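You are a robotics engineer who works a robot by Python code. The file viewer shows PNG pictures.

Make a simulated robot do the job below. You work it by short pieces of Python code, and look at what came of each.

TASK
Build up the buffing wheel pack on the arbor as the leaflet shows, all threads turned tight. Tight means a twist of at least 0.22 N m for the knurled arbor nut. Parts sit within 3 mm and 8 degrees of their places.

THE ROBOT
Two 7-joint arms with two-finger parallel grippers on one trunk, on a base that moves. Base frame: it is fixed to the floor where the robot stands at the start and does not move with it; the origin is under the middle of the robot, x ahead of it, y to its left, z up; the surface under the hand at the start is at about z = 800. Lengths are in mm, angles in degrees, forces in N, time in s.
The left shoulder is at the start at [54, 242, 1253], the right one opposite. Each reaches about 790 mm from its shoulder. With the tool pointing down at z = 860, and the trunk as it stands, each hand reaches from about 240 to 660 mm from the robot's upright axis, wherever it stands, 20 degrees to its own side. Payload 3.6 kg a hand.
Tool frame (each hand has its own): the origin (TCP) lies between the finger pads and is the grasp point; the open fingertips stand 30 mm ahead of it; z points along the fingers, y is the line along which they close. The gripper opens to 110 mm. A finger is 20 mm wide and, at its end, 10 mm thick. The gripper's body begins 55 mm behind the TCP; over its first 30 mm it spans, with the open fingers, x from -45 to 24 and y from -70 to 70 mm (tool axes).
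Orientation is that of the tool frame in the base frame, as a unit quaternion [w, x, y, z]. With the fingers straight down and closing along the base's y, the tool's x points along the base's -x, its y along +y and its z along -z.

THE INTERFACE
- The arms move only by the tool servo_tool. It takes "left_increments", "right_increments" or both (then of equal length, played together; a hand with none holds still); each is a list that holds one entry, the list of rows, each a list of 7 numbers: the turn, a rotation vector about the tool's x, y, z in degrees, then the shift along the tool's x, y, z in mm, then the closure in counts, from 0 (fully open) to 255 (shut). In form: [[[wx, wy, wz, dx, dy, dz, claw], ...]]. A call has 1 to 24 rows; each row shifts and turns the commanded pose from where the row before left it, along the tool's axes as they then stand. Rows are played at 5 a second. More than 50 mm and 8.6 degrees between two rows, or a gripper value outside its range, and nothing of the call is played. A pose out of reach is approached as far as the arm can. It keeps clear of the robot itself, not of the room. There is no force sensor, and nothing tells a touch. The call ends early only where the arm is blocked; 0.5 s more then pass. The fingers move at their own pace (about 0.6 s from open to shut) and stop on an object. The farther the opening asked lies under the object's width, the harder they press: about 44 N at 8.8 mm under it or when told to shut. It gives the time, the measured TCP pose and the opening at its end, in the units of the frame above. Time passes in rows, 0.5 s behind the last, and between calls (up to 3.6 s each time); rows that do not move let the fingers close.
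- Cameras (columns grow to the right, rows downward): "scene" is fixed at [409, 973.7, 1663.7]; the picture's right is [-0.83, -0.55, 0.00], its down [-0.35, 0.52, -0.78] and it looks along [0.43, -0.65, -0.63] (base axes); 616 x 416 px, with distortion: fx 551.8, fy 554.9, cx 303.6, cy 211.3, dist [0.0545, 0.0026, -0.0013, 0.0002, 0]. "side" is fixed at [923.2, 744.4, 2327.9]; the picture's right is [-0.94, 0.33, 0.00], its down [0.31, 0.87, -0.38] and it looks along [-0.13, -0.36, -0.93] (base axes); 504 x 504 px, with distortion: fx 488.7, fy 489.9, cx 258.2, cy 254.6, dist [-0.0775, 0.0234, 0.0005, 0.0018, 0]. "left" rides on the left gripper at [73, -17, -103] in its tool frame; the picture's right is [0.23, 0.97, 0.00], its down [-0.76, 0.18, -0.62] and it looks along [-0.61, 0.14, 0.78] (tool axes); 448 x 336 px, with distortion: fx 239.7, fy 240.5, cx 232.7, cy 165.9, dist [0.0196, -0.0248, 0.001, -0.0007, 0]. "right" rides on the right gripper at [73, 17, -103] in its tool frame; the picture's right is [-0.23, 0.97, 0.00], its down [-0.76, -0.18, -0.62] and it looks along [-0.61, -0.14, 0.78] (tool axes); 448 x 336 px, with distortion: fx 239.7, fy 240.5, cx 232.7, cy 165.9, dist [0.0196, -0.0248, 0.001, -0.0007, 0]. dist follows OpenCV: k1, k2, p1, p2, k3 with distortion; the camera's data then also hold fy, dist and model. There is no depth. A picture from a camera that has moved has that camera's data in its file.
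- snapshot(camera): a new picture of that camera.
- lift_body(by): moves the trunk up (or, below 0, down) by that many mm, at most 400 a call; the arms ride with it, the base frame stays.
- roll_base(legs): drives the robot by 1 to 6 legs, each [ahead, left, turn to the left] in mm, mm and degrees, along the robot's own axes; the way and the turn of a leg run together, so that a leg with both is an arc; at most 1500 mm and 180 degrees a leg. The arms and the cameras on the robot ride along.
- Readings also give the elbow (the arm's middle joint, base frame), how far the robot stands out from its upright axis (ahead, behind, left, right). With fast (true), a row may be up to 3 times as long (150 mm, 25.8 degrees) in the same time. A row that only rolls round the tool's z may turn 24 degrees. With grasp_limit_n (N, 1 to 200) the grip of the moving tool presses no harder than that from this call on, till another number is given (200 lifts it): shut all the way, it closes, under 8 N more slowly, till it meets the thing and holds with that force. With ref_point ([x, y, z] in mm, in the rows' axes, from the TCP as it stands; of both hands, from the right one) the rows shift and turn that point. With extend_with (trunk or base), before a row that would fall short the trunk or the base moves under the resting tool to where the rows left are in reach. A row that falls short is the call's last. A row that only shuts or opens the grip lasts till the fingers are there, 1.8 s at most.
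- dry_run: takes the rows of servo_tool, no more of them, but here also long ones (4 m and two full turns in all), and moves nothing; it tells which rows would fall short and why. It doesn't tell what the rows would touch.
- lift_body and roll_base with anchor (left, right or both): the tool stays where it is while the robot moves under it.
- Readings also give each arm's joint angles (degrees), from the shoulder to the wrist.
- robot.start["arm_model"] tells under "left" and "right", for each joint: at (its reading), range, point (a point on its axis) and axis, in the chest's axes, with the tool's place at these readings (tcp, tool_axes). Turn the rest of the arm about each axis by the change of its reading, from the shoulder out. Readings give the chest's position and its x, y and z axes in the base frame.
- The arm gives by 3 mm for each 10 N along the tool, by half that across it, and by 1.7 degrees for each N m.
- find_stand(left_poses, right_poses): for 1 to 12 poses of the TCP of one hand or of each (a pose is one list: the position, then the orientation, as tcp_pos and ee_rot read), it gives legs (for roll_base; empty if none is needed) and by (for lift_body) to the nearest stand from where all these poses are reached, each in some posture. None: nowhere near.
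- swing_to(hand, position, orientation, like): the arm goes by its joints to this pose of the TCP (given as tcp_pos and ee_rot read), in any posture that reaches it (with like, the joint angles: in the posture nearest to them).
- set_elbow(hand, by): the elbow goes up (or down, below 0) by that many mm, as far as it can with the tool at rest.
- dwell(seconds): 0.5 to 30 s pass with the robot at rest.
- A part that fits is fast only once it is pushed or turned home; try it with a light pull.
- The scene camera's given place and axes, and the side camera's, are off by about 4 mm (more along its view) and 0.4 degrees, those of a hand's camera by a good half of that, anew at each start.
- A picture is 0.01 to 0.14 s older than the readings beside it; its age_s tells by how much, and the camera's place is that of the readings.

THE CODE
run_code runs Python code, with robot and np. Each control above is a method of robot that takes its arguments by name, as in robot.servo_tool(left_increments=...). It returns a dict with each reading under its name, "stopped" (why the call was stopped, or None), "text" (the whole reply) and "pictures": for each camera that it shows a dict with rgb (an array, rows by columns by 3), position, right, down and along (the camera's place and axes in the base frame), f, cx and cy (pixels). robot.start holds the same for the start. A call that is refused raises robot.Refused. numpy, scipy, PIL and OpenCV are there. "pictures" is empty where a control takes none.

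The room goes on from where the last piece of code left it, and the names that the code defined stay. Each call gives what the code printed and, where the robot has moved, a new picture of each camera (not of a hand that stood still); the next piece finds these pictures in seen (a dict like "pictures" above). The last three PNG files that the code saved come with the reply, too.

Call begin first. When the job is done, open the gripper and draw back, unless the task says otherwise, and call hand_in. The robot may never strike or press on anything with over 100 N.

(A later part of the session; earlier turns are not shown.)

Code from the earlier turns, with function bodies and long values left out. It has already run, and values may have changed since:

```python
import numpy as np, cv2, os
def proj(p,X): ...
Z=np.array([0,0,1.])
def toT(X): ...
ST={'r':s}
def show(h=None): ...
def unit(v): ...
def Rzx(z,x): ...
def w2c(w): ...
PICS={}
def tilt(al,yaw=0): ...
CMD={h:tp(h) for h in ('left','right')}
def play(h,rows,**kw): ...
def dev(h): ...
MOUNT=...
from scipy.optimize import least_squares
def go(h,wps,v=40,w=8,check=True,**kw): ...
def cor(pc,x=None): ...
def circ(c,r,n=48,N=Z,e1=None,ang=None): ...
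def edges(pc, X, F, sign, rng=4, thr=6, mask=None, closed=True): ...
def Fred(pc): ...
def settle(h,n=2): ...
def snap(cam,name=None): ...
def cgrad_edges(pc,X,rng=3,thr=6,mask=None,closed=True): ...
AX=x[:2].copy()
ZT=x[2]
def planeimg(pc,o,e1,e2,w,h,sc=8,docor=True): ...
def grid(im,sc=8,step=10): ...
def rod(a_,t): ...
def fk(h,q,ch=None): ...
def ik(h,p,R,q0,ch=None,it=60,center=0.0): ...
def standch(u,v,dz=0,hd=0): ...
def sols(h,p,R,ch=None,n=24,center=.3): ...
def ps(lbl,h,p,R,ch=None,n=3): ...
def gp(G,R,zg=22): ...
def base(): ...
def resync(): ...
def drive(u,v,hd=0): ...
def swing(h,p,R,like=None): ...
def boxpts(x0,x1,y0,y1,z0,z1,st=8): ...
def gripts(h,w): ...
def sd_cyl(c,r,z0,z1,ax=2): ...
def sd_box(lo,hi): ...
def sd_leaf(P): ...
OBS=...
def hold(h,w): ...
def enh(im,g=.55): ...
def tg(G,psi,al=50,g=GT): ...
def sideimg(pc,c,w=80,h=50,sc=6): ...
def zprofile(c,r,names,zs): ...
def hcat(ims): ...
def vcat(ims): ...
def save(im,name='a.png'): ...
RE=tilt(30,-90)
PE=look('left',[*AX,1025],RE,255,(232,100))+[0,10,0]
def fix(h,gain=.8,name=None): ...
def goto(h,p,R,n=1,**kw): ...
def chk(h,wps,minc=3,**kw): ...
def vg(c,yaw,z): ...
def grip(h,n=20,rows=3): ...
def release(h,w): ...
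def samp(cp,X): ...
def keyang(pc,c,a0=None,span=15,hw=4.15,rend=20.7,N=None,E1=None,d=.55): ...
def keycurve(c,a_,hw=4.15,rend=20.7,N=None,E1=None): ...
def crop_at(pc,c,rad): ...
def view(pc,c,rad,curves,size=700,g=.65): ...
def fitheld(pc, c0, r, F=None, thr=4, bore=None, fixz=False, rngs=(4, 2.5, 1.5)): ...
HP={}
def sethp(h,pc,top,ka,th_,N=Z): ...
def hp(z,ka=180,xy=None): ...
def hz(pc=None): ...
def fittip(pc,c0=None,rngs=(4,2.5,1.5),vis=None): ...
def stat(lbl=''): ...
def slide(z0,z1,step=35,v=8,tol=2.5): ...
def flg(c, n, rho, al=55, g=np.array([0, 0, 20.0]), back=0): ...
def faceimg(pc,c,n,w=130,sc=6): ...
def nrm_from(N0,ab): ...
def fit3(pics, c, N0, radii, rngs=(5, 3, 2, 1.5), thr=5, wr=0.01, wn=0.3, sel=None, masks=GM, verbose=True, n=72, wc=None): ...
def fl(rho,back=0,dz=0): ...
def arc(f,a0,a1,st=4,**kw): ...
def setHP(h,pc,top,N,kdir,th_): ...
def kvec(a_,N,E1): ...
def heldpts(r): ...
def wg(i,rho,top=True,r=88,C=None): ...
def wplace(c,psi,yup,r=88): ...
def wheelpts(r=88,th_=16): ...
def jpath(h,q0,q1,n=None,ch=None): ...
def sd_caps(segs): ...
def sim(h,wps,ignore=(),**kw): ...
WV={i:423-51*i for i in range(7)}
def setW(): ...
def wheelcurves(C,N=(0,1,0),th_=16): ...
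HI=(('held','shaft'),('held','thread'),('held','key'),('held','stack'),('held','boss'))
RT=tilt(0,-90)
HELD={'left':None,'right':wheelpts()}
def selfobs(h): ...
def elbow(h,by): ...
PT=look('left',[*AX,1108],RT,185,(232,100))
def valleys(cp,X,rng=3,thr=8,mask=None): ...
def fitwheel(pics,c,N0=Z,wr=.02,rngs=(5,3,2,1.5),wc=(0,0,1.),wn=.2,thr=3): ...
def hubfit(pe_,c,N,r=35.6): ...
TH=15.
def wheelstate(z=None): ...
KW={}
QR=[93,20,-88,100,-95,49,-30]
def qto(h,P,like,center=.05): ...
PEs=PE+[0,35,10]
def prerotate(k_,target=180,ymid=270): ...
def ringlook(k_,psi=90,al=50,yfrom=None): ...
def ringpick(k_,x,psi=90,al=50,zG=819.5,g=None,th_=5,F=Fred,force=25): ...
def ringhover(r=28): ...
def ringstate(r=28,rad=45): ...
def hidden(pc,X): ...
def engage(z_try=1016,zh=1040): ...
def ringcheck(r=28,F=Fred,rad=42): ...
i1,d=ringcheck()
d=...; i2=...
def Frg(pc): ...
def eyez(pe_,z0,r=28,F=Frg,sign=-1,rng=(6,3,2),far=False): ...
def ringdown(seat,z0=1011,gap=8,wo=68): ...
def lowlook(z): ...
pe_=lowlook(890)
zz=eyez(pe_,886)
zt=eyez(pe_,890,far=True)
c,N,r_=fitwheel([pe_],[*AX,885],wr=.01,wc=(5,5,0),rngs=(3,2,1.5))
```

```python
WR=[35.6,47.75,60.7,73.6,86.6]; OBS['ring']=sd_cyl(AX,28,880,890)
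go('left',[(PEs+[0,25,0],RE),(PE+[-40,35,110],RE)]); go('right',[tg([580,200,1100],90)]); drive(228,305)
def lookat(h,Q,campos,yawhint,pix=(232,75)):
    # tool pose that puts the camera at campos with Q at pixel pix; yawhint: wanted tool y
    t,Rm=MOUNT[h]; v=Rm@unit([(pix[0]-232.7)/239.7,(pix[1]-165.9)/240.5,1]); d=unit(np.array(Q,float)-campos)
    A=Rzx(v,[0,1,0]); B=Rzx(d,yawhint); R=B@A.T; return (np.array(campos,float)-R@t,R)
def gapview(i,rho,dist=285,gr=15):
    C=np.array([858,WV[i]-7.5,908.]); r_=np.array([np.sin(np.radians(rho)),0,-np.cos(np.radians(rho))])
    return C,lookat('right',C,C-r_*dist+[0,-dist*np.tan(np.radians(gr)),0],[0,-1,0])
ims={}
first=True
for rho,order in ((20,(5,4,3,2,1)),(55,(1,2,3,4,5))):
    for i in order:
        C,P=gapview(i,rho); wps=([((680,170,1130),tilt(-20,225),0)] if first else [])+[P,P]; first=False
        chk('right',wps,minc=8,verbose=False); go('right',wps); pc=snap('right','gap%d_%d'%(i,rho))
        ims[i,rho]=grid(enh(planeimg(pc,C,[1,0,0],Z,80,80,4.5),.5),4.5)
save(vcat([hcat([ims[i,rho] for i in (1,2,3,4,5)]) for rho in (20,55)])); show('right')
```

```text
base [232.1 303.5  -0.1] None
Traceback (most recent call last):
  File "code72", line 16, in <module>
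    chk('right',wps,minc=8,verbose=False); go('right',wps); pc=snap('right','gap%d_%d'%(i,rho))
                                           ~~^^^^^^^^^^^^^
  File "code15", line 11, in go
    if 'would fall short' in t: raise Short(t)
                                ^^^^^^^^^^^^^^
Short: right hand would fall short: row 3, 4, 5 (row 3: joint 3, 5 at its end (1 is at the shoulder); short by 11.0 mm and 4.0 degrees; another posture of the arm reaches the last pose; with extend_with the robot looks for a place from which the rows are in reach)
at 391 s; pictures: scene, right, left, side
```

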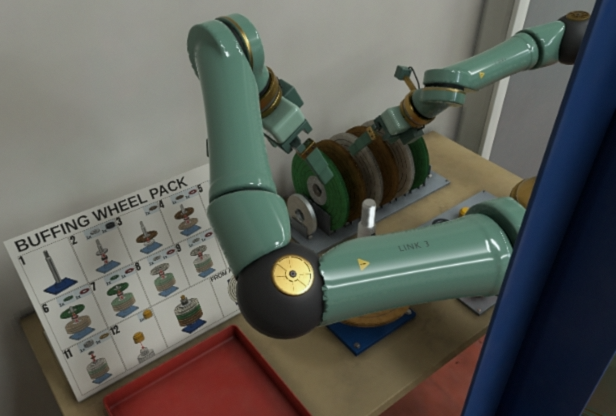

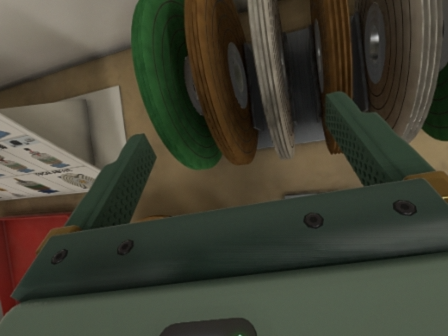

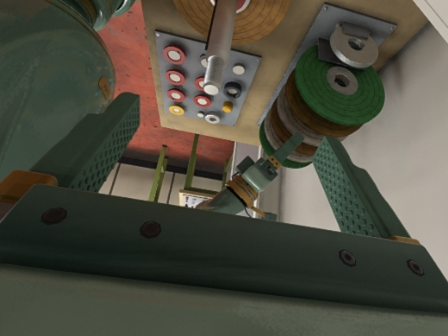

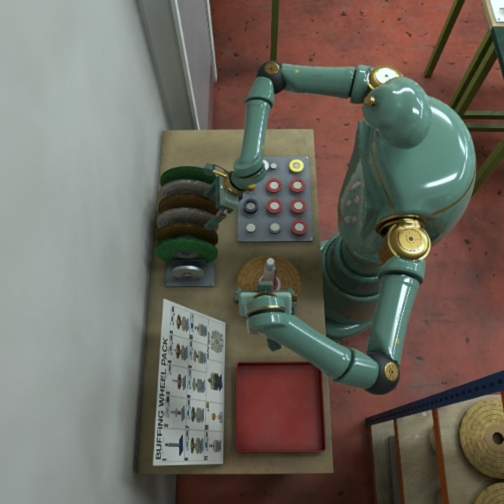

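```python
def hubimg(pc,i,side=-1,w=70,sc=5):
    return grid(enh(planeimg(pc,[858,WV[i]+side*7.5,908],[1,0,0],Z,w,w,sc),.5),sc)
r1_=hcat([hubimg(PICS['gap%d_20'%i],i) for i in (1,2,3,4,5)])
r2_=hcat([hubimg(PICS['K1'],1),hubimg(PICS['K0'],2),hubimg(PICS['K1'],3,1),hubimg(PICS['K1'],4,1),hubimg(PICS['W6g'],5)])
r3_=hcat([hubimg(PICS['K0'],1),hubimg(PICS['gap4_20'],2),hubimg(PICS['gap2_20'],3,1),hubimg(PICS['gap1_20'],4,1),hubimg(PICS['K0'],5,1)])
save(vcat([r1_,r2_,r3_]))
save(hcat([view(PICS['gap%d_20'%i],[858,WV[i]-7.5,908],32,[],360,.5) for i in (1,2,3,4,5)]),'b.png'); show('right')
```

```text
right T [ 765.1  326.5 1054. ] x [0.795, -0.054, 0.604] z [0.602, 0.179, -0.778] w 110.0 J [94.5, 14.5, -97.9, 97.5, -153.6, 82.3, 69.1] elb [ 587.8   12.2 1240.7]
base [232.  303.4] -19.4 chest [ 260.1  305.2 1254. ] t 391.1 stopped None
at 391 s; pictures: a.png, b.png
```

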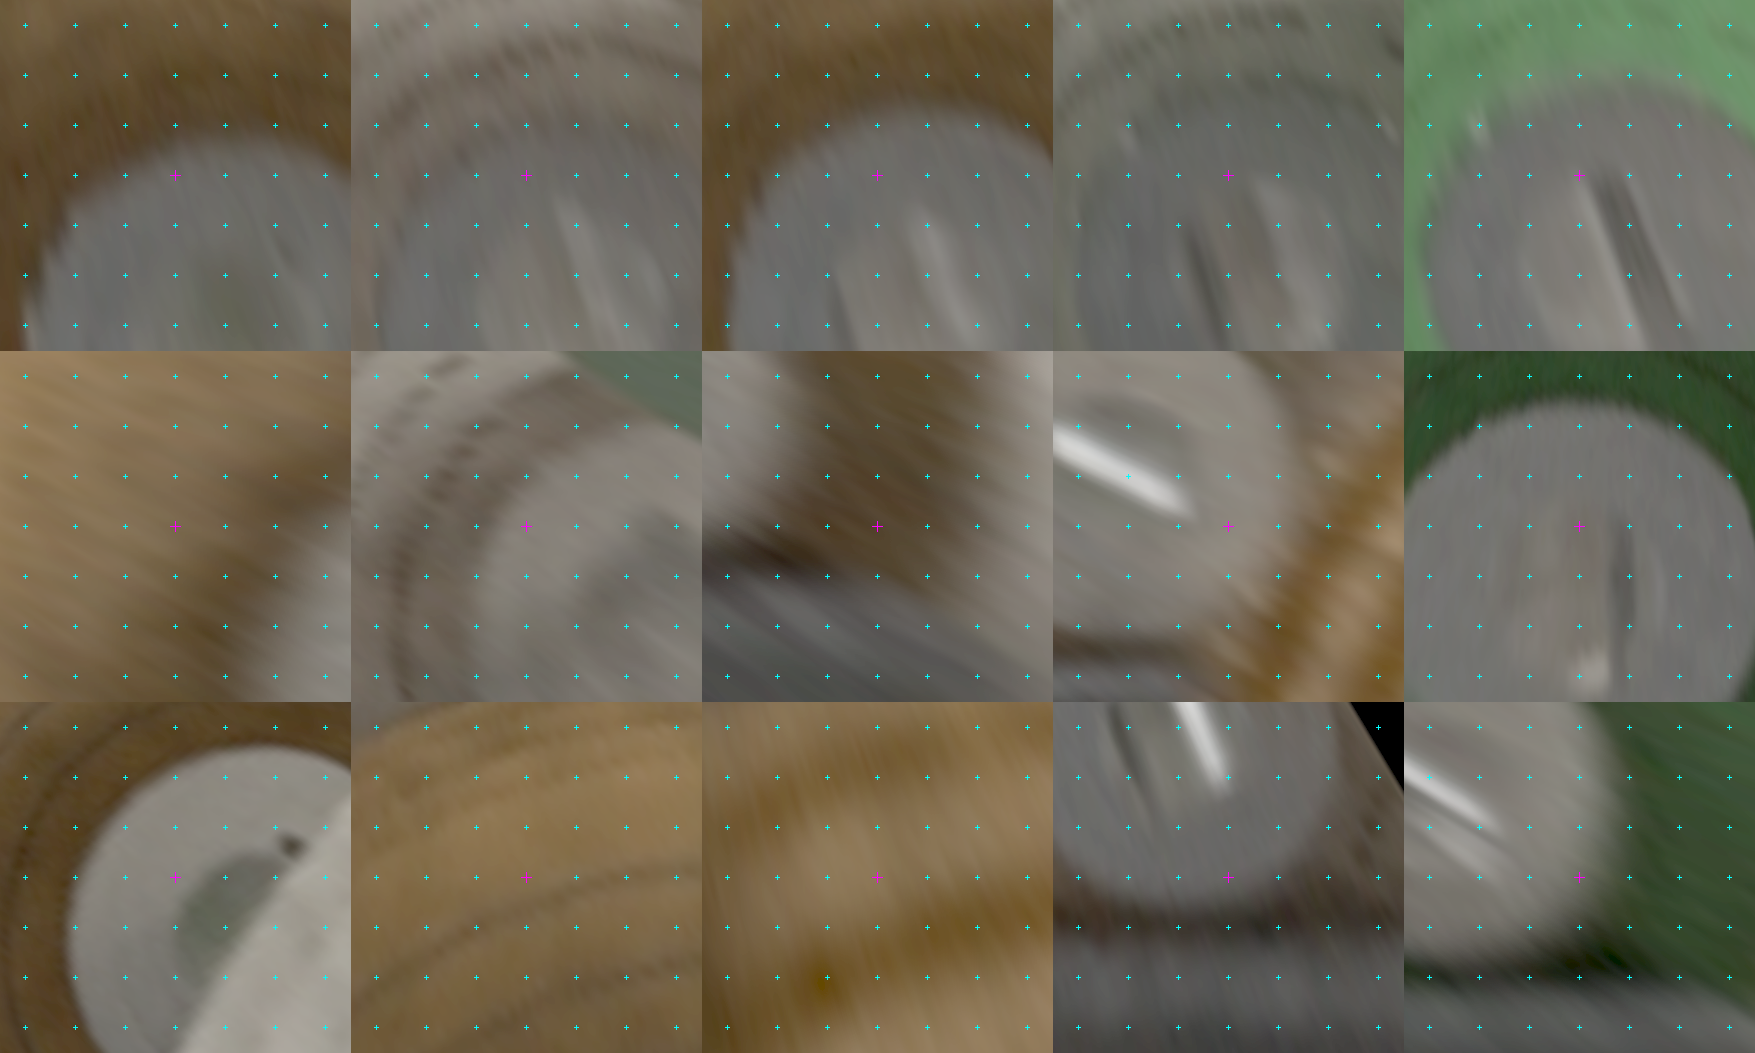

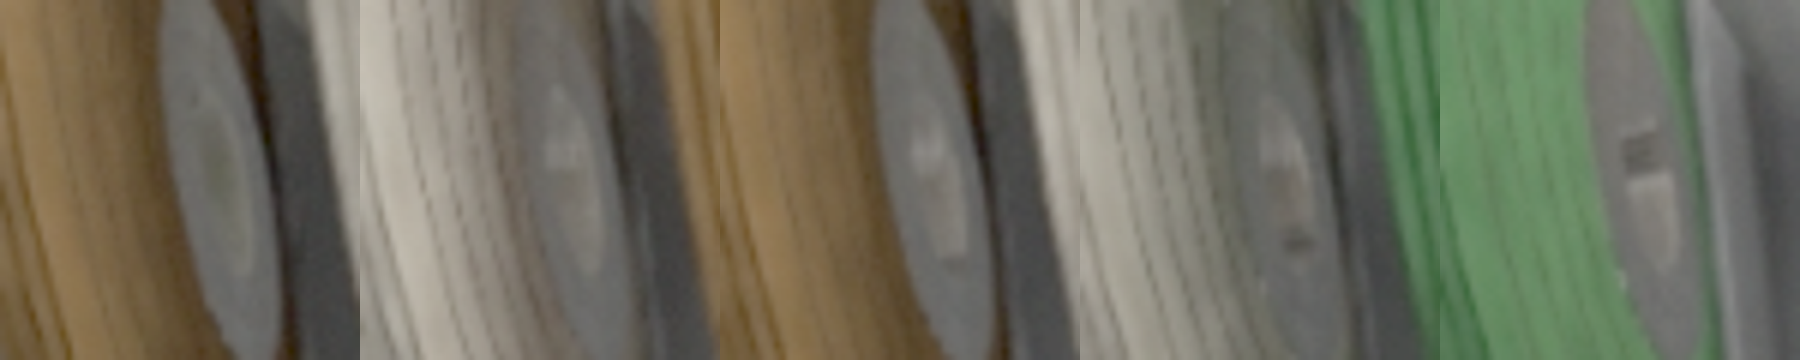

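```python
WV.update({0:413.5,1:363.6,2:313.8,3:264,4:214.4,5:164.6}); setW()
KAP={0:245,1:156,3:-45,4:-20,5:40}
def rimimg(pc,i,rho,sc=6):
    a_=np.radians(np.linspace(rho+45,rho-25,420)); vv=np.linspace(WV[i]+30,WV[i]-30,60*sc+1); A,Vv=np.meshgrid(a_,vv,indexing='ij')
    X=np.stack([858-99*np.sin(A),Vv,908+99*np.cos(A)],-1); uv=proj(cor(pc),X.reshape(-1,3)).reshape(*A.shape,2).astype(np.float32)
    im=enh(cv2.remap(pc['rgb'],uv[...,0],uv[...,1],cv2.INTER_CUBIC),.7)
    for d in(-7,0,7):
        for y in range(0,420,12): cv2.circle(im,(30*sc+d*sc,y),1,(0,255,255),-1)
    return im
def wheelapproach(i,rho,h='right',top=True,pre=()):
    p0,R0=wg(i,rho,top); wps=list(pre)+[(p0-R0[:,2]*95,R0,w2c(34)),(p0-R0[:,2]*65,R0)]
    chk(h,wps); go(h,wps); goto(h,*wps[-1]); pc=snap(h); print(ST['r'][h+'_joint angles']); return rimimg(pc,i,rho)
im=wheelapproach(3,33); save(im)
```

```text
sim rows 5 err 0.0 margin 14 minJ6 83 q [ 101   17 -108   96 -144   83   66] ['fing-W3:24.5@4']
[97.3, 18.3, -102.5, 96.7, -149.2, 87.6, 61.3]
at 394 s; pictures: scene, right, side, a.png
```

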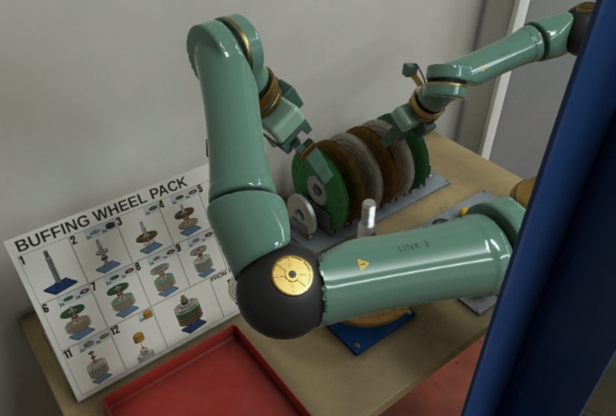

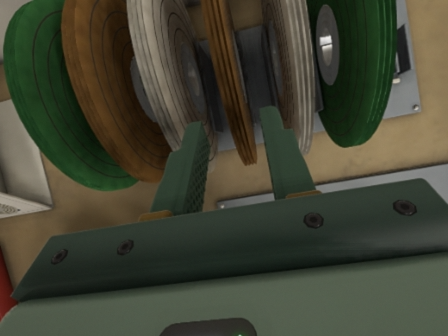

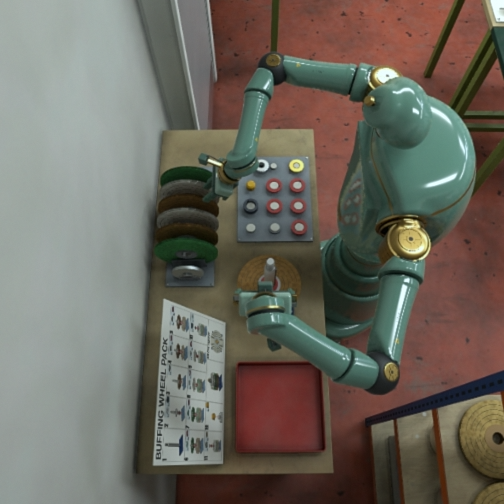

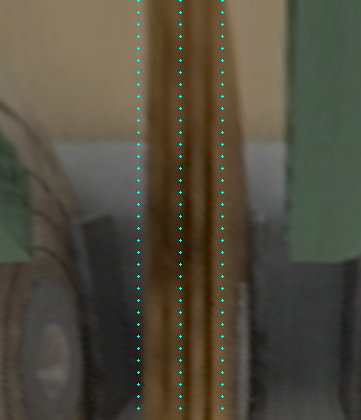

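```python
def wheelgrab(i,rho,h='right',top=True):
    p0,R0=wg(i,rho,top); chk(h,[(p0,R0)],ignore=(('fing','W%d'%i),)); go(h,[(p0-R0[:,2]*55,R0),(p0,R0),(p0,R0)],v=12)
    w=grip(h,200); assert 12<w<16.5,w; return p0,R0
def wheelout(i,h='right',off=(-150,0,160)):
    p0,R0=CMD[h]; f=OBS.pop('W%d'%i); HELD[h]=wheelpts()
    wps=[(p0+[0,0,65],R0),(p0+np.array(off),R0)]; chk(h,wps,held=wheelpts(),ignore=(('held','rackplate'),('held','table')))
    go(h,wps[:1],v=8); go(h,[wps[1]]*2,v=25); print(ST['r'][h+'_width'],dev(h))
WV[3]=262.9; wheelgrab(3,33); wheelout(3)
pc=snap('right'); pe_=snap('left'); C=pc['tf'][0]+pc['tf'][1]@[0,0,88]; print(C)
im=grid(enh(planeimg(pe_,C+[0,7.5,0],[1,0,0],Z,120,120,6)),6); ps_=snap('scene'); im2=grid(enh(planeimg(ps_,C+[0,7.5,0],[1,0,0],Z,120,120,6)),6); save(hcat([im,im2]))
```

```text
sim rows 3 err 0.0 margin 15 minJ6 77 q [  92   15 -106   84 -147   77   62] ['fing-W4:9.0@2', 'fing-W2:11.4@2']
grip width 13.7 dev (array([ 1.2, -1.6,  0.5]), [0.04, -0.0, 0.09])
sim rows 11 err 0.0 margin 16 minJ6 80 q [ 120   20 -104  122 -135   96   75] ['fing-W4:20.1@0', 'fing-W2:22.4@0']
13.7 (array([-1.2, -4.1, -1.5]), [-0.16, 0.11, -0.07])
[ 706.4  259.  1066.3]
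at 402 s; pictures: scene, right, side, a.png
```

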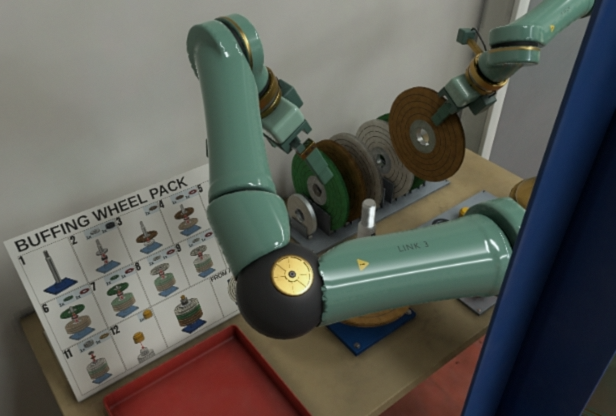

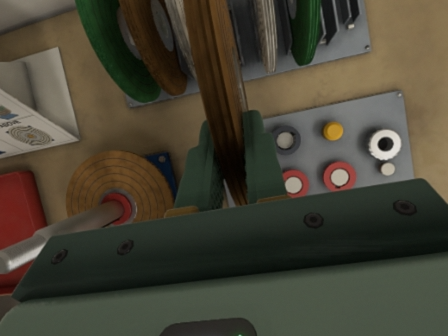

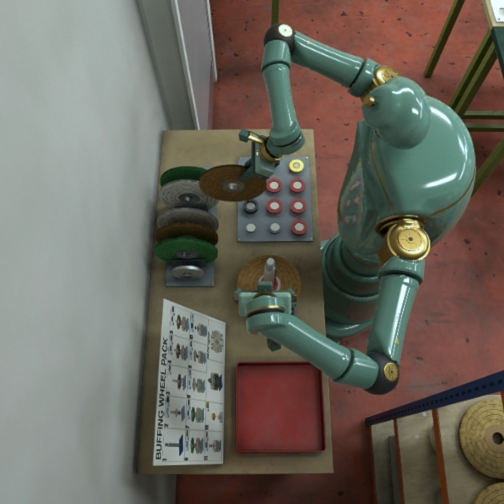

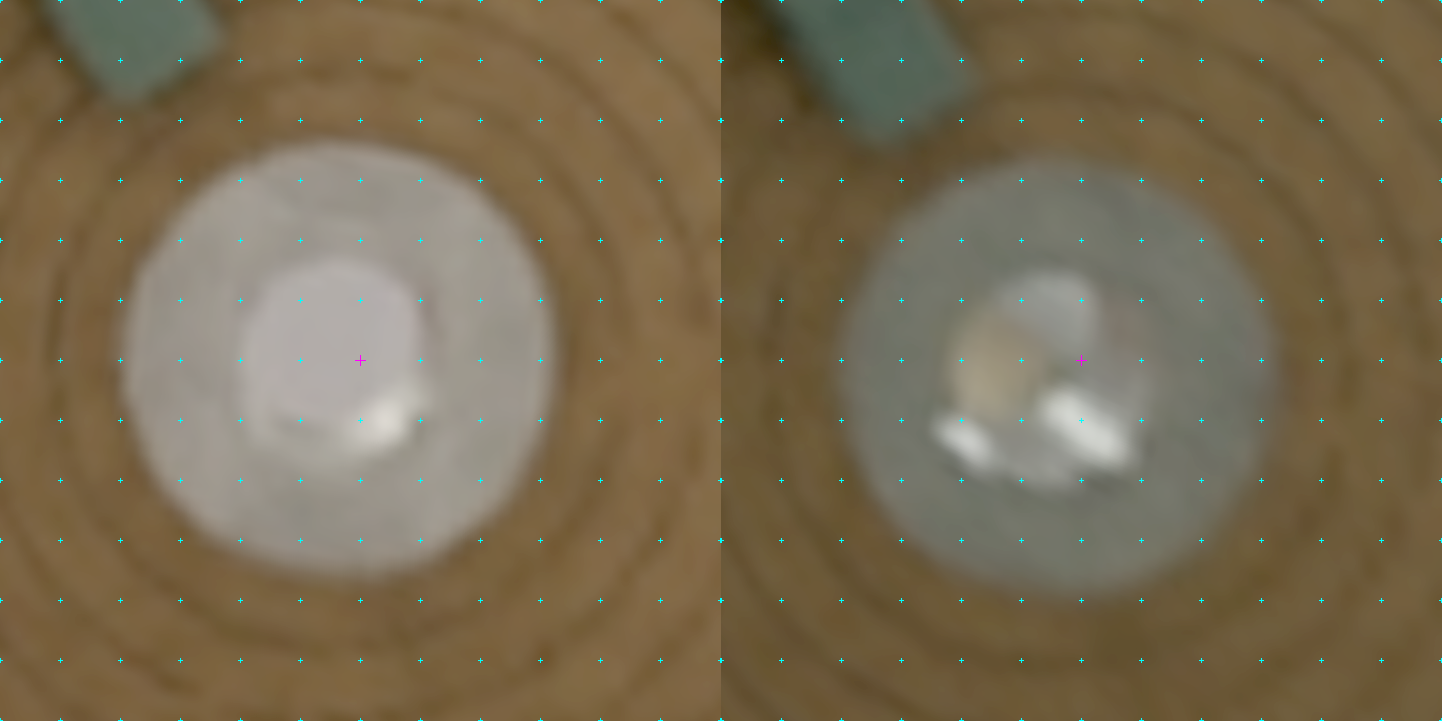

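```python
def wheelcarry(psi,yup,zlow,dry_=False):
    qa=np.array(ST['r']['right_joint angles']); P1=wplace([615,390,1135],psi,yup)
    qb=qto('right',P1,[100,34,-119,100,13,55,128 if yup>0 else -52],center=0); wps=jpath('right',qa,qb)
    o=sim('right',wps,held=wheelpts(),lim=40)
    o2=sim('right',[wplace([*AX,1110],psi,yup),wplace([*AX,zlow],psi,yup)],start=o['end'],q0=qb,held=wheelpts(),ignore=HI+(('held','ring'),('held','flange')),lim=30)
    if dry_: return
    assert (not o['clear'] or o['clear'][0][0]>15) and o2['err']<1
    k_=len(wps)//2
    go('right',wps[:k_],w=6,v=30)
    ez=toT(ST['r']['right_elbow'])[2]; want=fk('right',qa+(qb-qa)*k_/len(wps))[2][3][2]
    if want-ez>30: elbow('right',float(want-ez))
    go('right',wps[k_:],w=6,v=30); ez=toT(ST['r']['right_elbow'])[2]
    if ez<1195: elbow('right',float(1225-ez))
    wps=[wplace([*AX,1112],psi,yup),wplace([*AX,1100],psi,yup)]; chk('right',wps,held=wheelpts()); go('right',wps,v=25); goto('right',*wps[-1]); show('right')
def wheelmeasure(yup):
    wl=[(PT+[0,40,35],RT),(PT,RT),(PT,RT)]; chk('left',wl); go('left',wl); settle('left')
    pc=snap('right'); pe_=snap('left'); pt,Rt=pc['tf']; c0=pt+Rt@[0,7*yup,88]
    wc_,wN,wr_=fitwheel([pe_],c0,wr=30,wc=(0,0,.3),rngs=(8,5,3,2,1.5)); print('vs model',np.round(wc_-c0,1))
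    hc=hubfit(pe_,wc_+[0,0,.6],wN); ka=keyang(pe_,hc,N=wN); ka=keyang(pe_,hc,ka[0],N=wN); print(np.round(hc-wc_,1),ka)
    top=np.r_[hc[:2],(c0[2]+wc_[2])/2+.5]; setHP('right',pc,top,Z,kvec(ka[0],Z,np.array([1.,0,0])),TH)
    return hcat([view(pe_,wc_,90,[circ(wc_,r_,90,wN) for r_ in wr_],700),view(pe_,hc,30,[circ(hc,16.5,48,wN),keycurve(hc,ka[0],N=wN),circ([*AX,ZT],9.5)],700)])
wheelcarry(102,-1,905); save(wheelmeasure(-1))
```

```text
sim rows 24 err 0.0 margin 23 minJ6 54 q [ 56  37 -60 105 -53  54   0] ['held-torso:-44.1@15', 'held-W4:35.8@0']
sim rows 15 err 0.0 margin 31 minJ6 33 q [  63   10 -108   64    0   55  -63] ['fing-stack:-1.4@14', 'fing-flange:18.9@14', 'body-W2:23.6@13', 'fore-b2:28.5@14', 'fing-ring:30.0@14']
Traceback (most recent call last):
  File "code76", line 23, in <module>
    wheelcarry(102,-1,905); save(wheelmeasure(-1))
    ~~~~~~~~~~^^^^^^^^^^^^
  File "code76", line 8, in wheelcarry
    assert (not o['clear'] or o['clear'][0][0]>15) and o2['err']<1
           ^^^^^^^^^^^^^^^^^^^^^^^^^^^^^^^^^^^^^^^^^^^^^^^^^^^^^^^
AssertionError
at 402 s; pictures: none, as the robot has not moved
```

```python
def cpath(h,qa,qb,ref=np.array([0,0,88.]),bump=(0,0,0),P0=None):
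    W=jpath(h,qa,qb); p0,R0=P0 or CMD[h]; c0=p0+R0@ref; c1=W[-1][0]+W[-1][1]@ref; n=len(W)
    return [(c0+(c1-c0)*t+np.array(bump)*np.sin(np.pi*t)-R@ref,R) for t,(p,R) in zip(np.linspace(0,1,n+1)[1:],W)]
def bestcarry(qa,qb):
    best=None
    for bump in [(0,0,0),(0,-60,0),(0,0,40),(30,-50,40),(-30,-60,30),(40,0,60),(0,-120,30),(40,-100,60)]:
        wps=cpath('right',qa,qb,bump=bump); o=sim('right',wps,held=wheelpts(),lim=60,verbose=False)
        cl=o['clear'][0][0] if o['clear'] else 60; s_=min(cl,35)+min(o['margin'],20)+min(o['j6'],30)*.5-o['err']*5
        if best is None or s_>best[0]: best=(s_,bump,wps)
    print('bump',best[1]); return best[2]
def wheelcarry(psi,yup,zlow,dry_=False):
    qa=np.array(ST['r']['right_joint angles']); P1=wplace([625,385,1130],psi,yup)
    qb=qto('right',P1,[100,34,-119,100,13,55,128 if yup>0 else -52],center=0); wps=bestcarry(qa,qb)
    o=sim('right',wps,held=wheelpts(),lim=40)
    o2=sim('right',[wplace([*AX,1110],psi,yup),wplace([*AX,zlow],psi,yup)],start=o['end'],q0=qb,held=wheelpts(),ignore=HI+(('held','ring'),('held','flange')),lim=30)
    if dry_: return
    assert (not o['clear'] or o['clear'][0][0]>15) and o2['err']<1
    k_=len(wps)//2
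    go('right',wps[:k_],w=6,v=30)
    ez=toT(ST['r']['right_elbow'])[2]; want=fk('right',qa+(qb-qa)*k_/len(wps))[2][3][2]
    if want-ez>40 and yup>0: elbow('right',float(min(want-ez,70)))
    chk('right',wps[k_:],held=wheelpts(),minc=12); go('right',wps[k_:],w=6,v=30); ez=toT(ST['r']['right_elbow'])[2]
    if ez<1195: elbow('right',float(1215-ez))
    wps=[wplace([*AX,1112],psi,yup),wplace([*AX,1100],psi,yup)]; chk('right',wps,held=wheelpts()); go('right',wps,v=25); goto('right',*wps[-1]); show('right')
wheelcarry(102,-1,912); save(wheelmeasure(-1))
```

```text
bump (-30, -60, 30)
sim rows 24 err 0.0 margin 26 minJ6 52 q [ 64  40 -70 102 -41  52  -9] []
sim rows 14 err 0.0 margin 30 minJ6 33 q [  63   11 -109   66    1   54  -63] ['fing-stack:5.6@13', 'body-W2:23.6@13', 'fing-flange:25.4@13']
sim rows 12 err 0.0 margin 33 minJ6 54 q [ 61  39 -66 102 -46  54  -6] []
elbow None [89.4, 40.9, -104.3, 101.8, -2.4, 49.1, -38.2] [ 530.4 -117.4 1217.5] (array([-0.7, -1.2, -0.4]), [-0.27, -0.24, 0.33])
sim rows 7 err 0.0 margin 42 minJ6 30 q [ 80  22 -99  97   1  31 -36] ['held-thread:15.9@6']
right T [ 615.5  423.8 1099.2] x [0.979, 0.202, 0.003] z [-0.202, 0.979, -0.001] w 13.7 J [81.1, 22.4, -100.0, 97.5, 4.2, 31.1, -38.5] elb [ 569.   -28.9 1173.8]
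base [232.  303.4] -19.4 chest [ 259.5  304.1 1254.3] t 413.4 stopped None
sim rows 9 err 0.0 margin 22 minJ6 125 q [ 107   51  -82  122 -118  125  119] []
c [594.92, 509.48, 1106.65] tilt deg [-0.02, -0.05] r [35.36, 47.76, 60.7, 73.6, 86.6] [90, 90, 90, 63, 51] med 0.09
vs model [-3.  -0.9  0.7]
[-0.2  0.1  0.6] (-173.00000000000006, 136.82328508476618, (-173.20000000000005, -172.80000000000007))
at 416 s; pictures: scene, right, left, side, a.png
```

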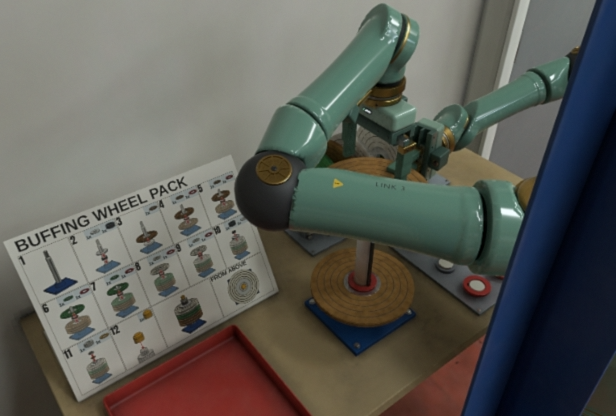

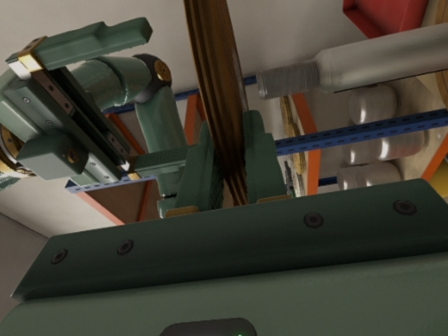

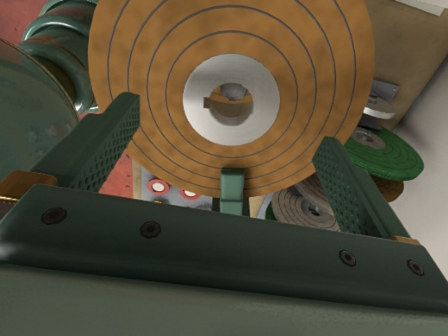

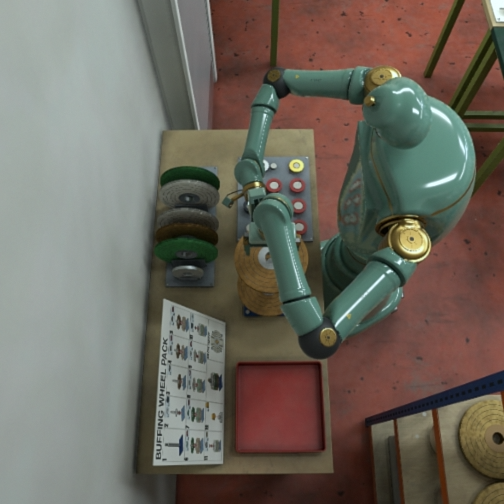

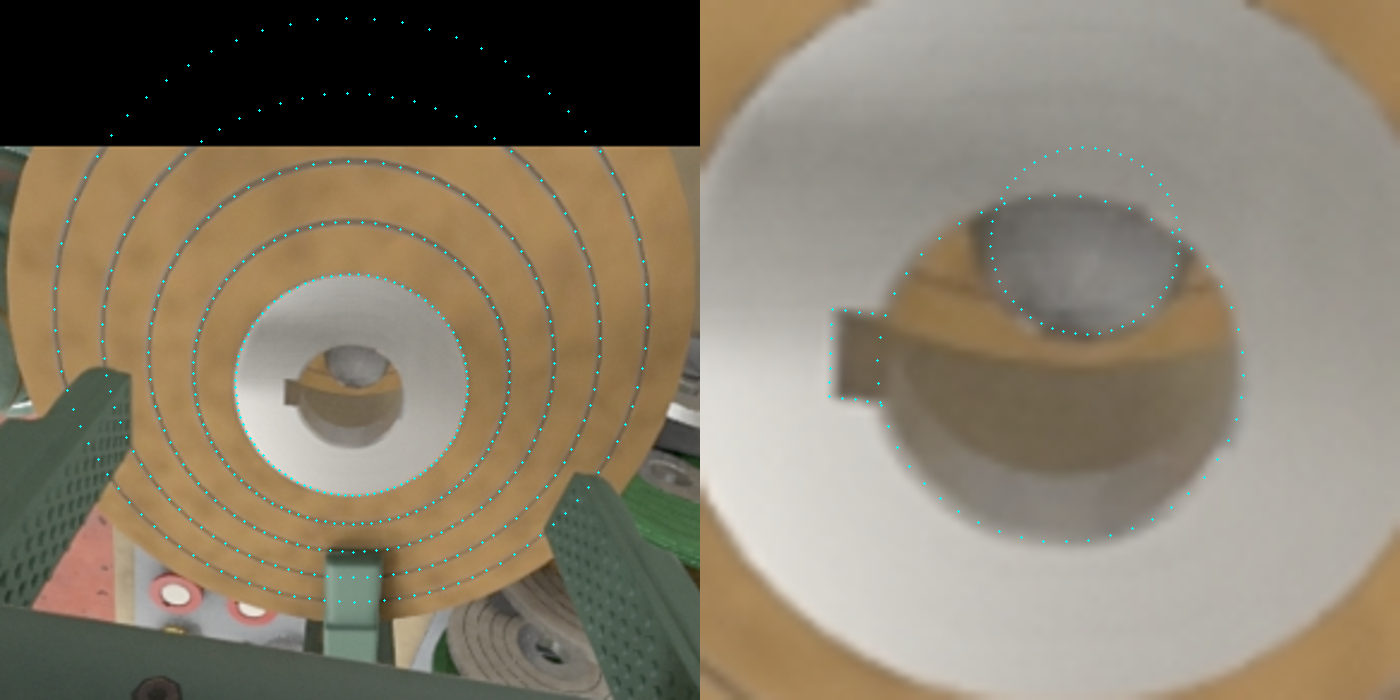

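```python
def wheelengage():
    go('right',[hp(1090)]*2); fix('right',.6); d=engage(); pe_,c,N=wheelstate(); u_=c[2]+.6-TH; print('lag',round(d,1),'underside',round(u_,1))
    return u_,view(pe_,c,40,[circ(c,35.6,48,N),keycurve(c,180,N=N)],600)
def wheeldown(top,z0=1016):
    zr=top+19.5; o=sim('right',[hp(zr)],ignore=HI); assert o['err']<1 and (not o['clear'] or o['clear'][0][0]>2)
    if zr<z0-7: slide(z0,z0-7,v=2,tol=3); slide(z0-7,zr,tol=3.2)
    else: slide(z0,zr,v=2,tol=3)
    play('right',[[0,0,0,0,0,0,w2c(19)]]*3); print('open',ST['r']['right_width'],dev('right'))
    p,R=CMD['right']; go('right',[(p-R[:,2]*52,R)]*2,v=8); print(dev('right'))
    OBS['stack']=sd_cyl(AX,100,871,top+20); HELD['right']=None
    wps=[(p-R[:,2]*70+[0,0,90],R)]; chk('right',wps); go('right',wps,v=20)
    pe_=snap('left'); pc=snap('right'); c,N,r_=fitwheel([pe_,pc],[*AX,top+19.4],wr=3,wc=(.5,.5,0),rngs=(4,3,2,1.5)); return c
u_,im=wheelengage(); save(im)
if u_<1018: c=wheeldown(885.3)
```

```text
1040 cmd [ 596.4  511.9 1040. ] meas-cmd [1.7 0.5 0.6] rot [0.15, 0.08, -0.01] w 13.7
1023 cmd [ 596.4  511.9 1023. ] meas-cmd [-0.9  0.3 -0.6] rot [-0.07, 0.15, 0.36] w 13.7
1016 cmd [ 596.4  511.9 1016. ] meas-cmd [-0.6  0.   0.2] rot [0.01, -0.25, 0.27] w 13.7
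c [596.75, 511.37, 1031.02] tilt deg [-0.35, -0.08] r [35.39, 47.75, 60.7, 73.6, 86.6] [90, 90, 76, 63, 61] med 0.08
lag 0.8 underside 1016.6
sim rows 5 err 0.0 margin 39 minJ6 28 q [ 55  16 -97  74  -3  41 -59] ['fing-stack:5.6@4']
1009 cmd [ 596.4  511.9 1009. ] meas-cmd [-0.6 -0.5  1.4] rot [0.03, -0.23, 0.14] w 13.7
974 cmd [596.4 511.9 974. ] meas-cmd [-0.3  0.4  2. ] rot [0.07, -0.28, 0.12] w 13.7
939 cmd [596.4 511.9 939. ] meas-cmd [-0.3 -0.1  1. ] rot [-0.01, -0.27, 0.14] w 13.7
905 cmd [596.4 511.9 904.8] meas-cmd [-0.1  0.2  0.3] rot [0.02, -0.22, 0.23] w 13.7
open 20.0 (array([ 1. , -1. , -2.6]), [-0.72, -0.17, -0.14])
(array([0.5, 0. , 0.3]), [-0.06, -0.19, -0.3])
sim rows 4 err 0.0 margin 47 minJ6 34 q [ 65  32 -97  97  -3  34 -49] ['fing-stack:17.4@0']
c [595.91, 510.85, 904.05] tilt deg [-0.02, -0.18] r [35.62, 47.89, 60.86, 73.84, 86.78] [77, 72, 58, 57, 60, 74, 57, 47, 45, 35] med 0.09
at 432 s; pictures: scene, right, side, a.png
```

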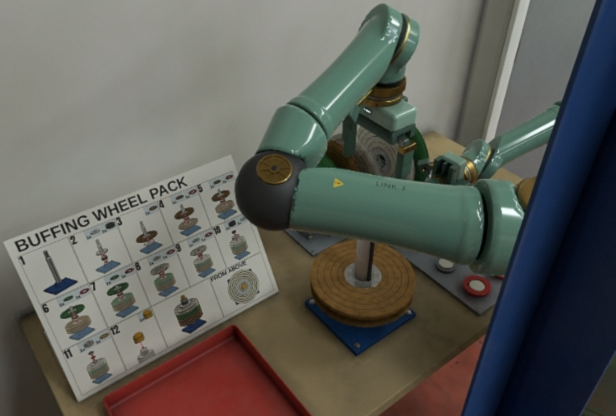

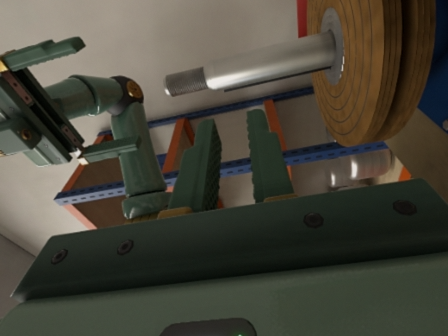

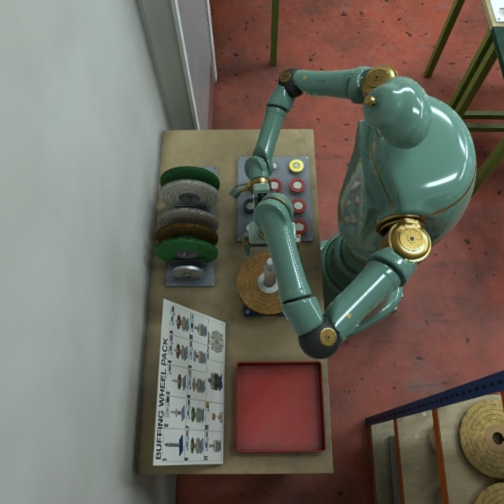

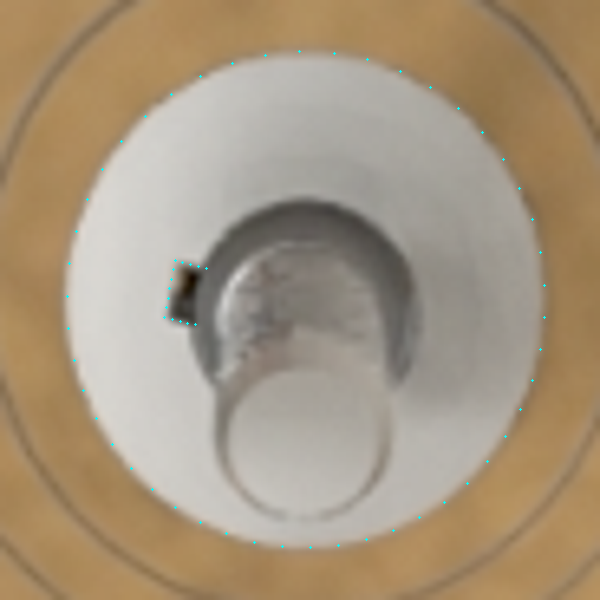

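```python
def ringmode(u=165,v=290):
    go('left',[(PT+[0,40,40],RT),(PE+[40,40,100],RE)])
    p,R=CMD['right']; w0=[(np.array([p[0],min(p[1],300),1090]),R)]; chk('right',w0); go('right',w0)
    Pn=tg([600,220,1070],90); qn=qto('right',Pn,QR); wps=cpath('right',ST['r']['right_joint angles'],qn,ref=np.zeros(3))
    chk('right',wps,minc=10); go('right',wps,w=8); print(ST['r']['right_joint angles'])
    drive(u,v); chk('left',[(PEs,RE)]); go('left',[(PEs,RE)])
def ringfetch(k_):
    D=(180-KW[k_]+180)%360-180; y=prerotate(k_); pc,x,ka=ringlook(k_,yfrom=y); assert abs(ka[0]-180)<8
    i1=ringpick(k_,x); i2,f3,N3=ringhover(); save(hcat([i1,i2]))
TOP=905.2; OBS['stack']=sd_cyl(AX,100,871,TOP)
ringmode(); ringfetch('r3')
```

```text
sim rows 5 err 0.0 margin 33 minJ6 33 q [ 77  45 -99 111   0  33 -41] []
sim rows 14 err 0.0 margin 18 minJ6 36 q [ 104   58 -109  126  -72   40  -52] []
[113.9, 56.2, -121.6, 126.5, -62.8, 33.1, -56.6]
base [158.1 293.7   0.6] None
sim rows 4 err 0.0 margin 43 minJ6 107 q [ 83  74 -68  98 -99 107  81] []
sim rows 35 err 0.0 margin 14 minJ6 34 q [  89   17 -125   94 -117   63  -81] ['fing-plate:3.8@18', 'fing-table:7.8@18', 'fing-r4:9.9@28', 'fing-b2:12.0@28', 'fing-r5:15.3@18']
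grip width 54.9 dev (array([-0.1, -1.4, -1.6]), [0.0, 0.0, -0.01])
(array([ 0.4, -1.4, -1.4]), [-0.04, -0.34, 0.12])
open 67.7
sim rows 17 err 0.0 margin 21 minJ6 40 q [ 58  47 -89  96 -79  40 -80] ['fing-b2:22.3@16', 'fing-r3:24.3@16']
[571.91, 200.85, 821.77, 27.9] 1 35 0.13
ring off [-0.5 -1.7] key (179.19999999999996, 35.97030678016403, (178.59999999999997, 179.79999999999995))
sim rows 2 err 0.0 margin 53 minJ6 37 q [ 57  44 -92  90 -72  38 -88] ['fing-plate:3.0@1', 'fing-table:7.0@1', 'fing-r4:10.8@1', 'fing-b2:13.3@0', 'body-r5:16.9@1', 'body-c:23.3@1']
grip width 54.8 dev (array([ 1.4, -0.2,  0.1]), [0.09, -0.29, 0.3])
in hand [-0.2 -0.6  1.4] 82 0.1 (179.39999999999995, 31.704846542281764, (178.59999999999997, 180.59999999999994)) 54.8
sim rows 22 err 0.0 margin 25 minJ6 42 q [ 92   2 -90  82 -94  47 -27] ['held-thread:10.1@21', 'fing-thread:16.0@21']
model top [ 596.9  511.2 1092.9]
c [597.28, 511.23, 1092.97] N [0.02, 0.008, 1.0] r [28.0] [31, 25] med 0.11
tilt [1.2 0.4] underside 1088.4
at 471 s; pictures: scene, right, left, side, a.png
```

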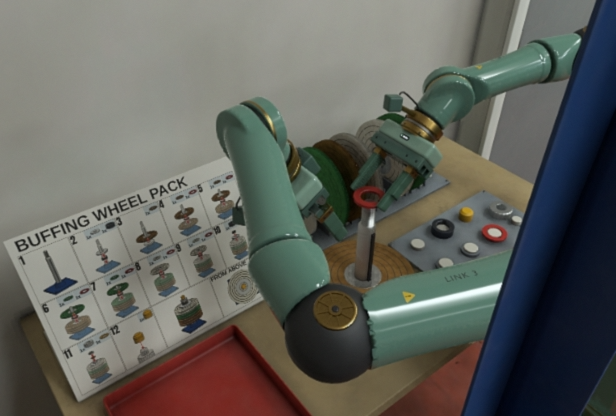

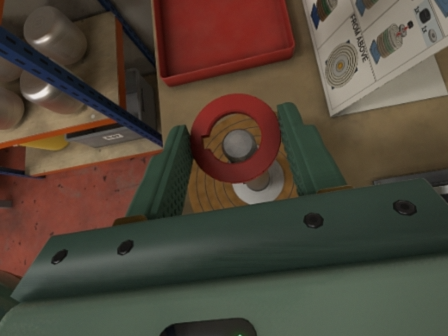

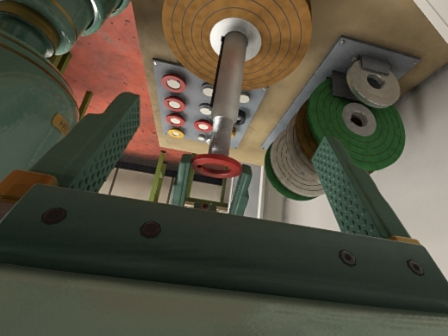

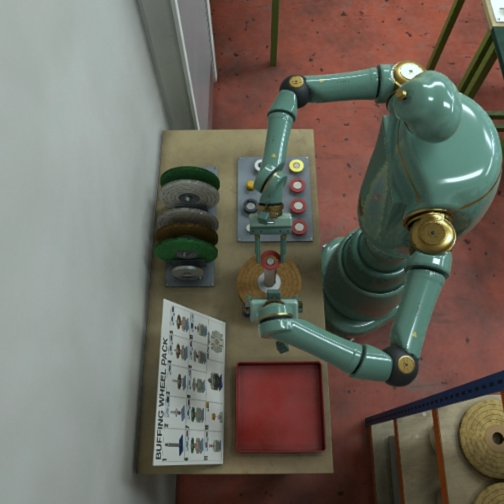

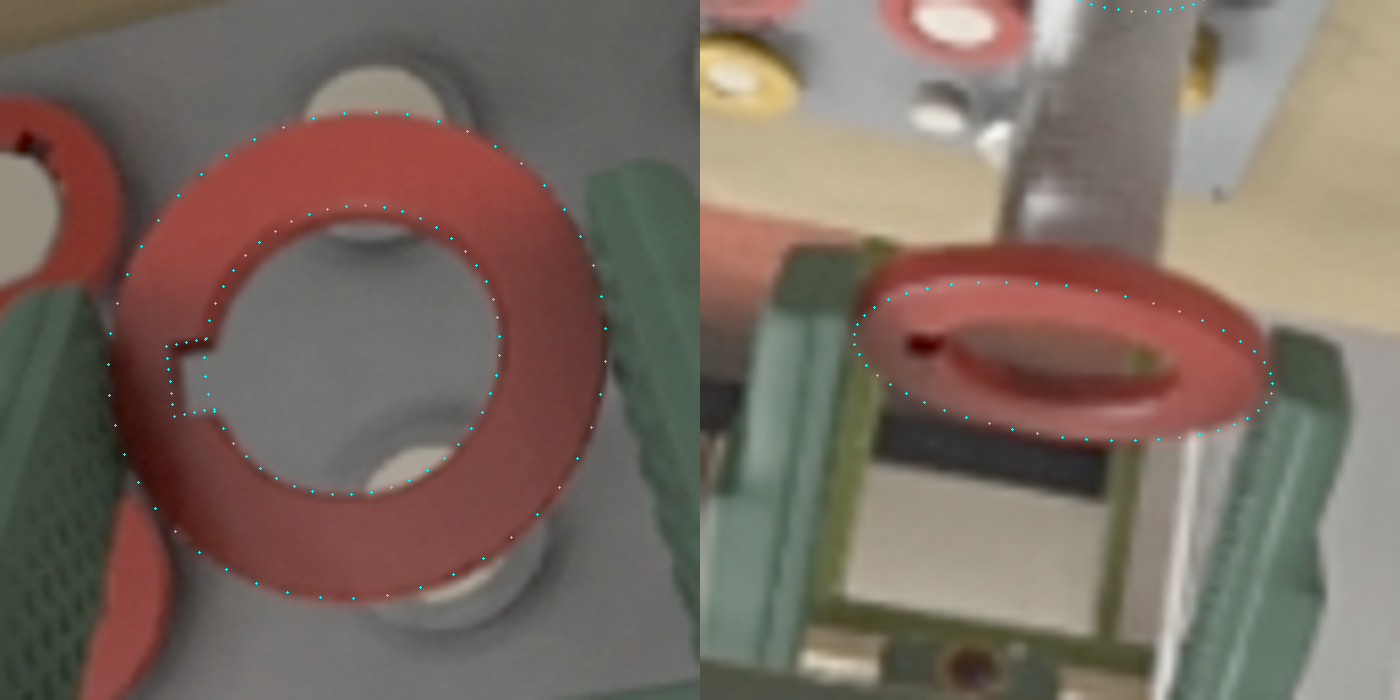

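```python
def ringplace(seat):
    z23=None; lag=engage(); zz=eyez(snap('left'),1016); print('lag',round(lag,1),'eye',zz)
    if zz[0]>1018.2 or lag>2.5: save(ringcheck()[0]); print('NOT ENGAGED'); return False
    slide(1016,1011,v=2); zz=eyez(snap('left'),1011); print(zz)
    if abs(zz[0]-1011)>2.2: save(ringcheck()[0]); print('CHECK'); return False
    p,R=hp(1000); low=1000-(p+gripts('right',55)[0]@R.T)[:,2].min(); gap=low+2.5; print('gap',gap)
    ringdown(seat,gap=min(gap,1011-seat)); pe_=lowlook(seat+5); zz=eyez(pe_,seat); print('ring underside',zz)
    c,N,r_=fitwheel([pe_],[*AX,seat-.7],wr=.5,wc=(5,5,0),rngs=(3,2,1.5))
    save(view(pe_,[*AX,seat+3],55,[circ([*AX,seat+.3],28),circ([*AX,seat+4.7],28),circ(c,35.6)],700)); OBS['ring']=sd_cyl(AX,28,880,seat+5); return True
ringplace(TOP)
```

```text
1040 cmd [ 596.4  511.9 1040. ] meas-cmd [-0.2 -0.4 -0. ] rot [-0.0, 0.07, -0.06] w 54.8
1023 cmd [ 596.4  511.9 1023. ] meas-cmd [ 0.4 -0.2 -0.3] rot [-0.1, 0.05, 0.06] w 54.8
1016 cmd [ 596.4  511.9 1016. ] meas-cmd [-0.4 -0.6  1.9] rot [-0.06, 0.05, -0.02] w 54.8
lag 2.1 eye (np.float64(1018.3), 28)
shift in hand [ 1.  -0.7  0. ] 7 0.07 top [ 595.9  511.3 1022.6]
NOT ENGAGED
at 476 s; pictures: scene, right, side, a.png
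```

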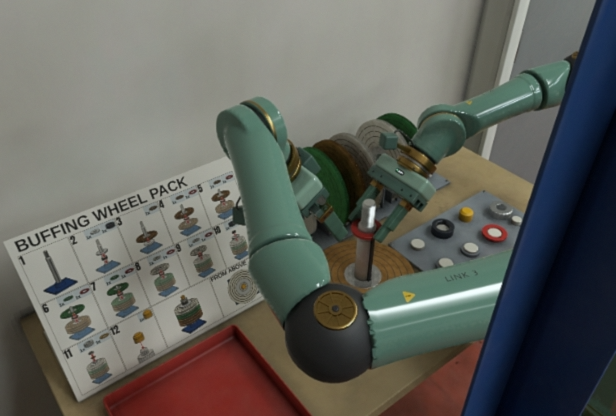

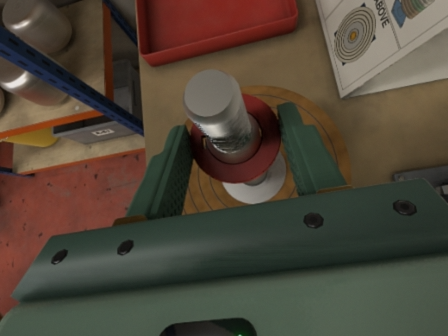

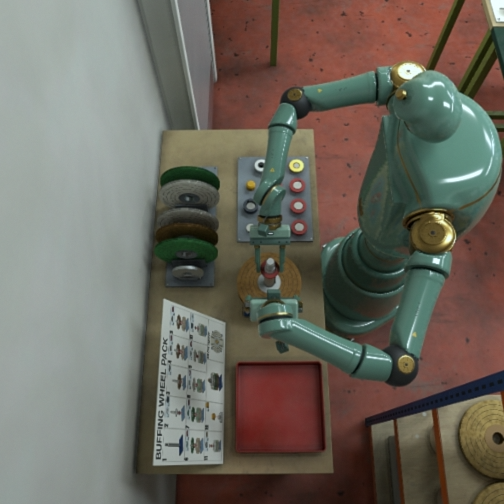

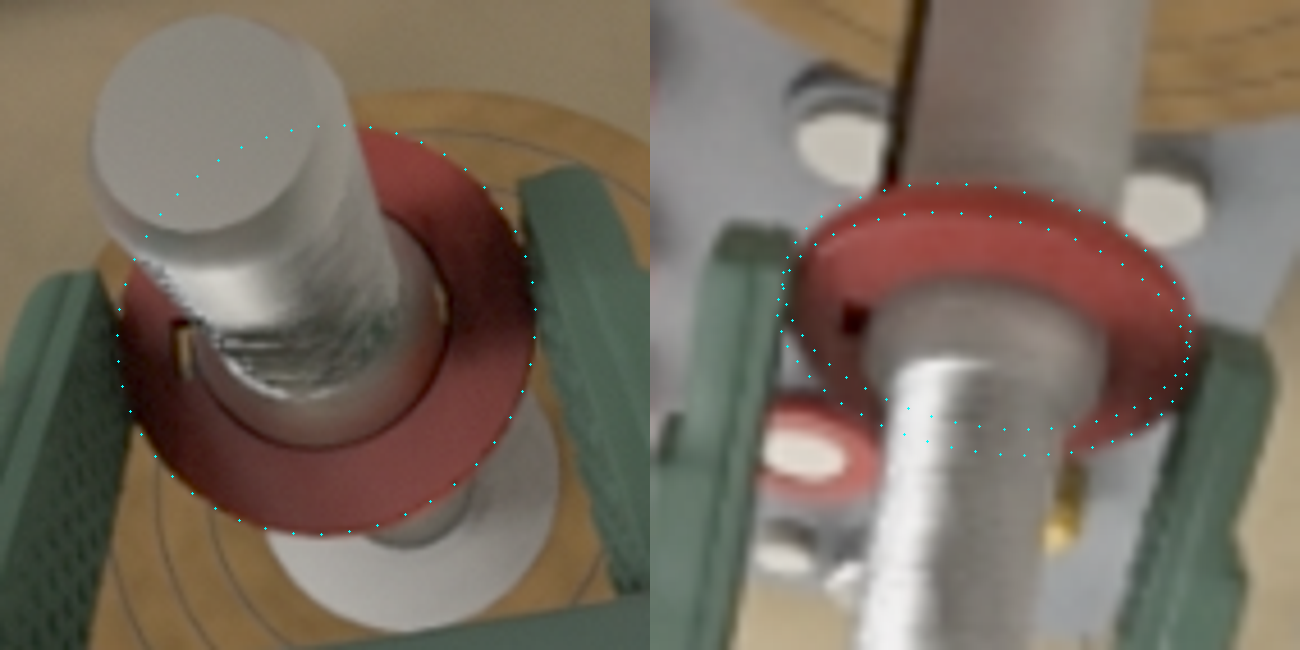

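```python
for z in (1014,1012):
    go('right',[hp(z)]*2,v=1); pc,d=stat(str(z)); zz=eyez(snap('left'),1016); print(zz)
    if zz[0]-z>3.5: break
save(ringcheck()[0])
```

```text
1014 cmd [ 596.4  511.9 1014. ] meas-cmd [-0.2  0.4  2.1] rot [-0.11, 0.02, -0.03] w 54.8
(np.float64(1016.3), 28)
1012 cmd [ 596.4  511.9 1012. ] meas-cmd [-0.4 -0.7  0.2] rot [-0.02, 0.02, 0.04] w 54.8
(np.float64(1013.9), 28)
shift in hand [ 0.4 -0.4 -0. ] 7 0.25 top [ 595.9  511.2 1016.9]
at 477 s; pictures: scene, right, side, a.png
```

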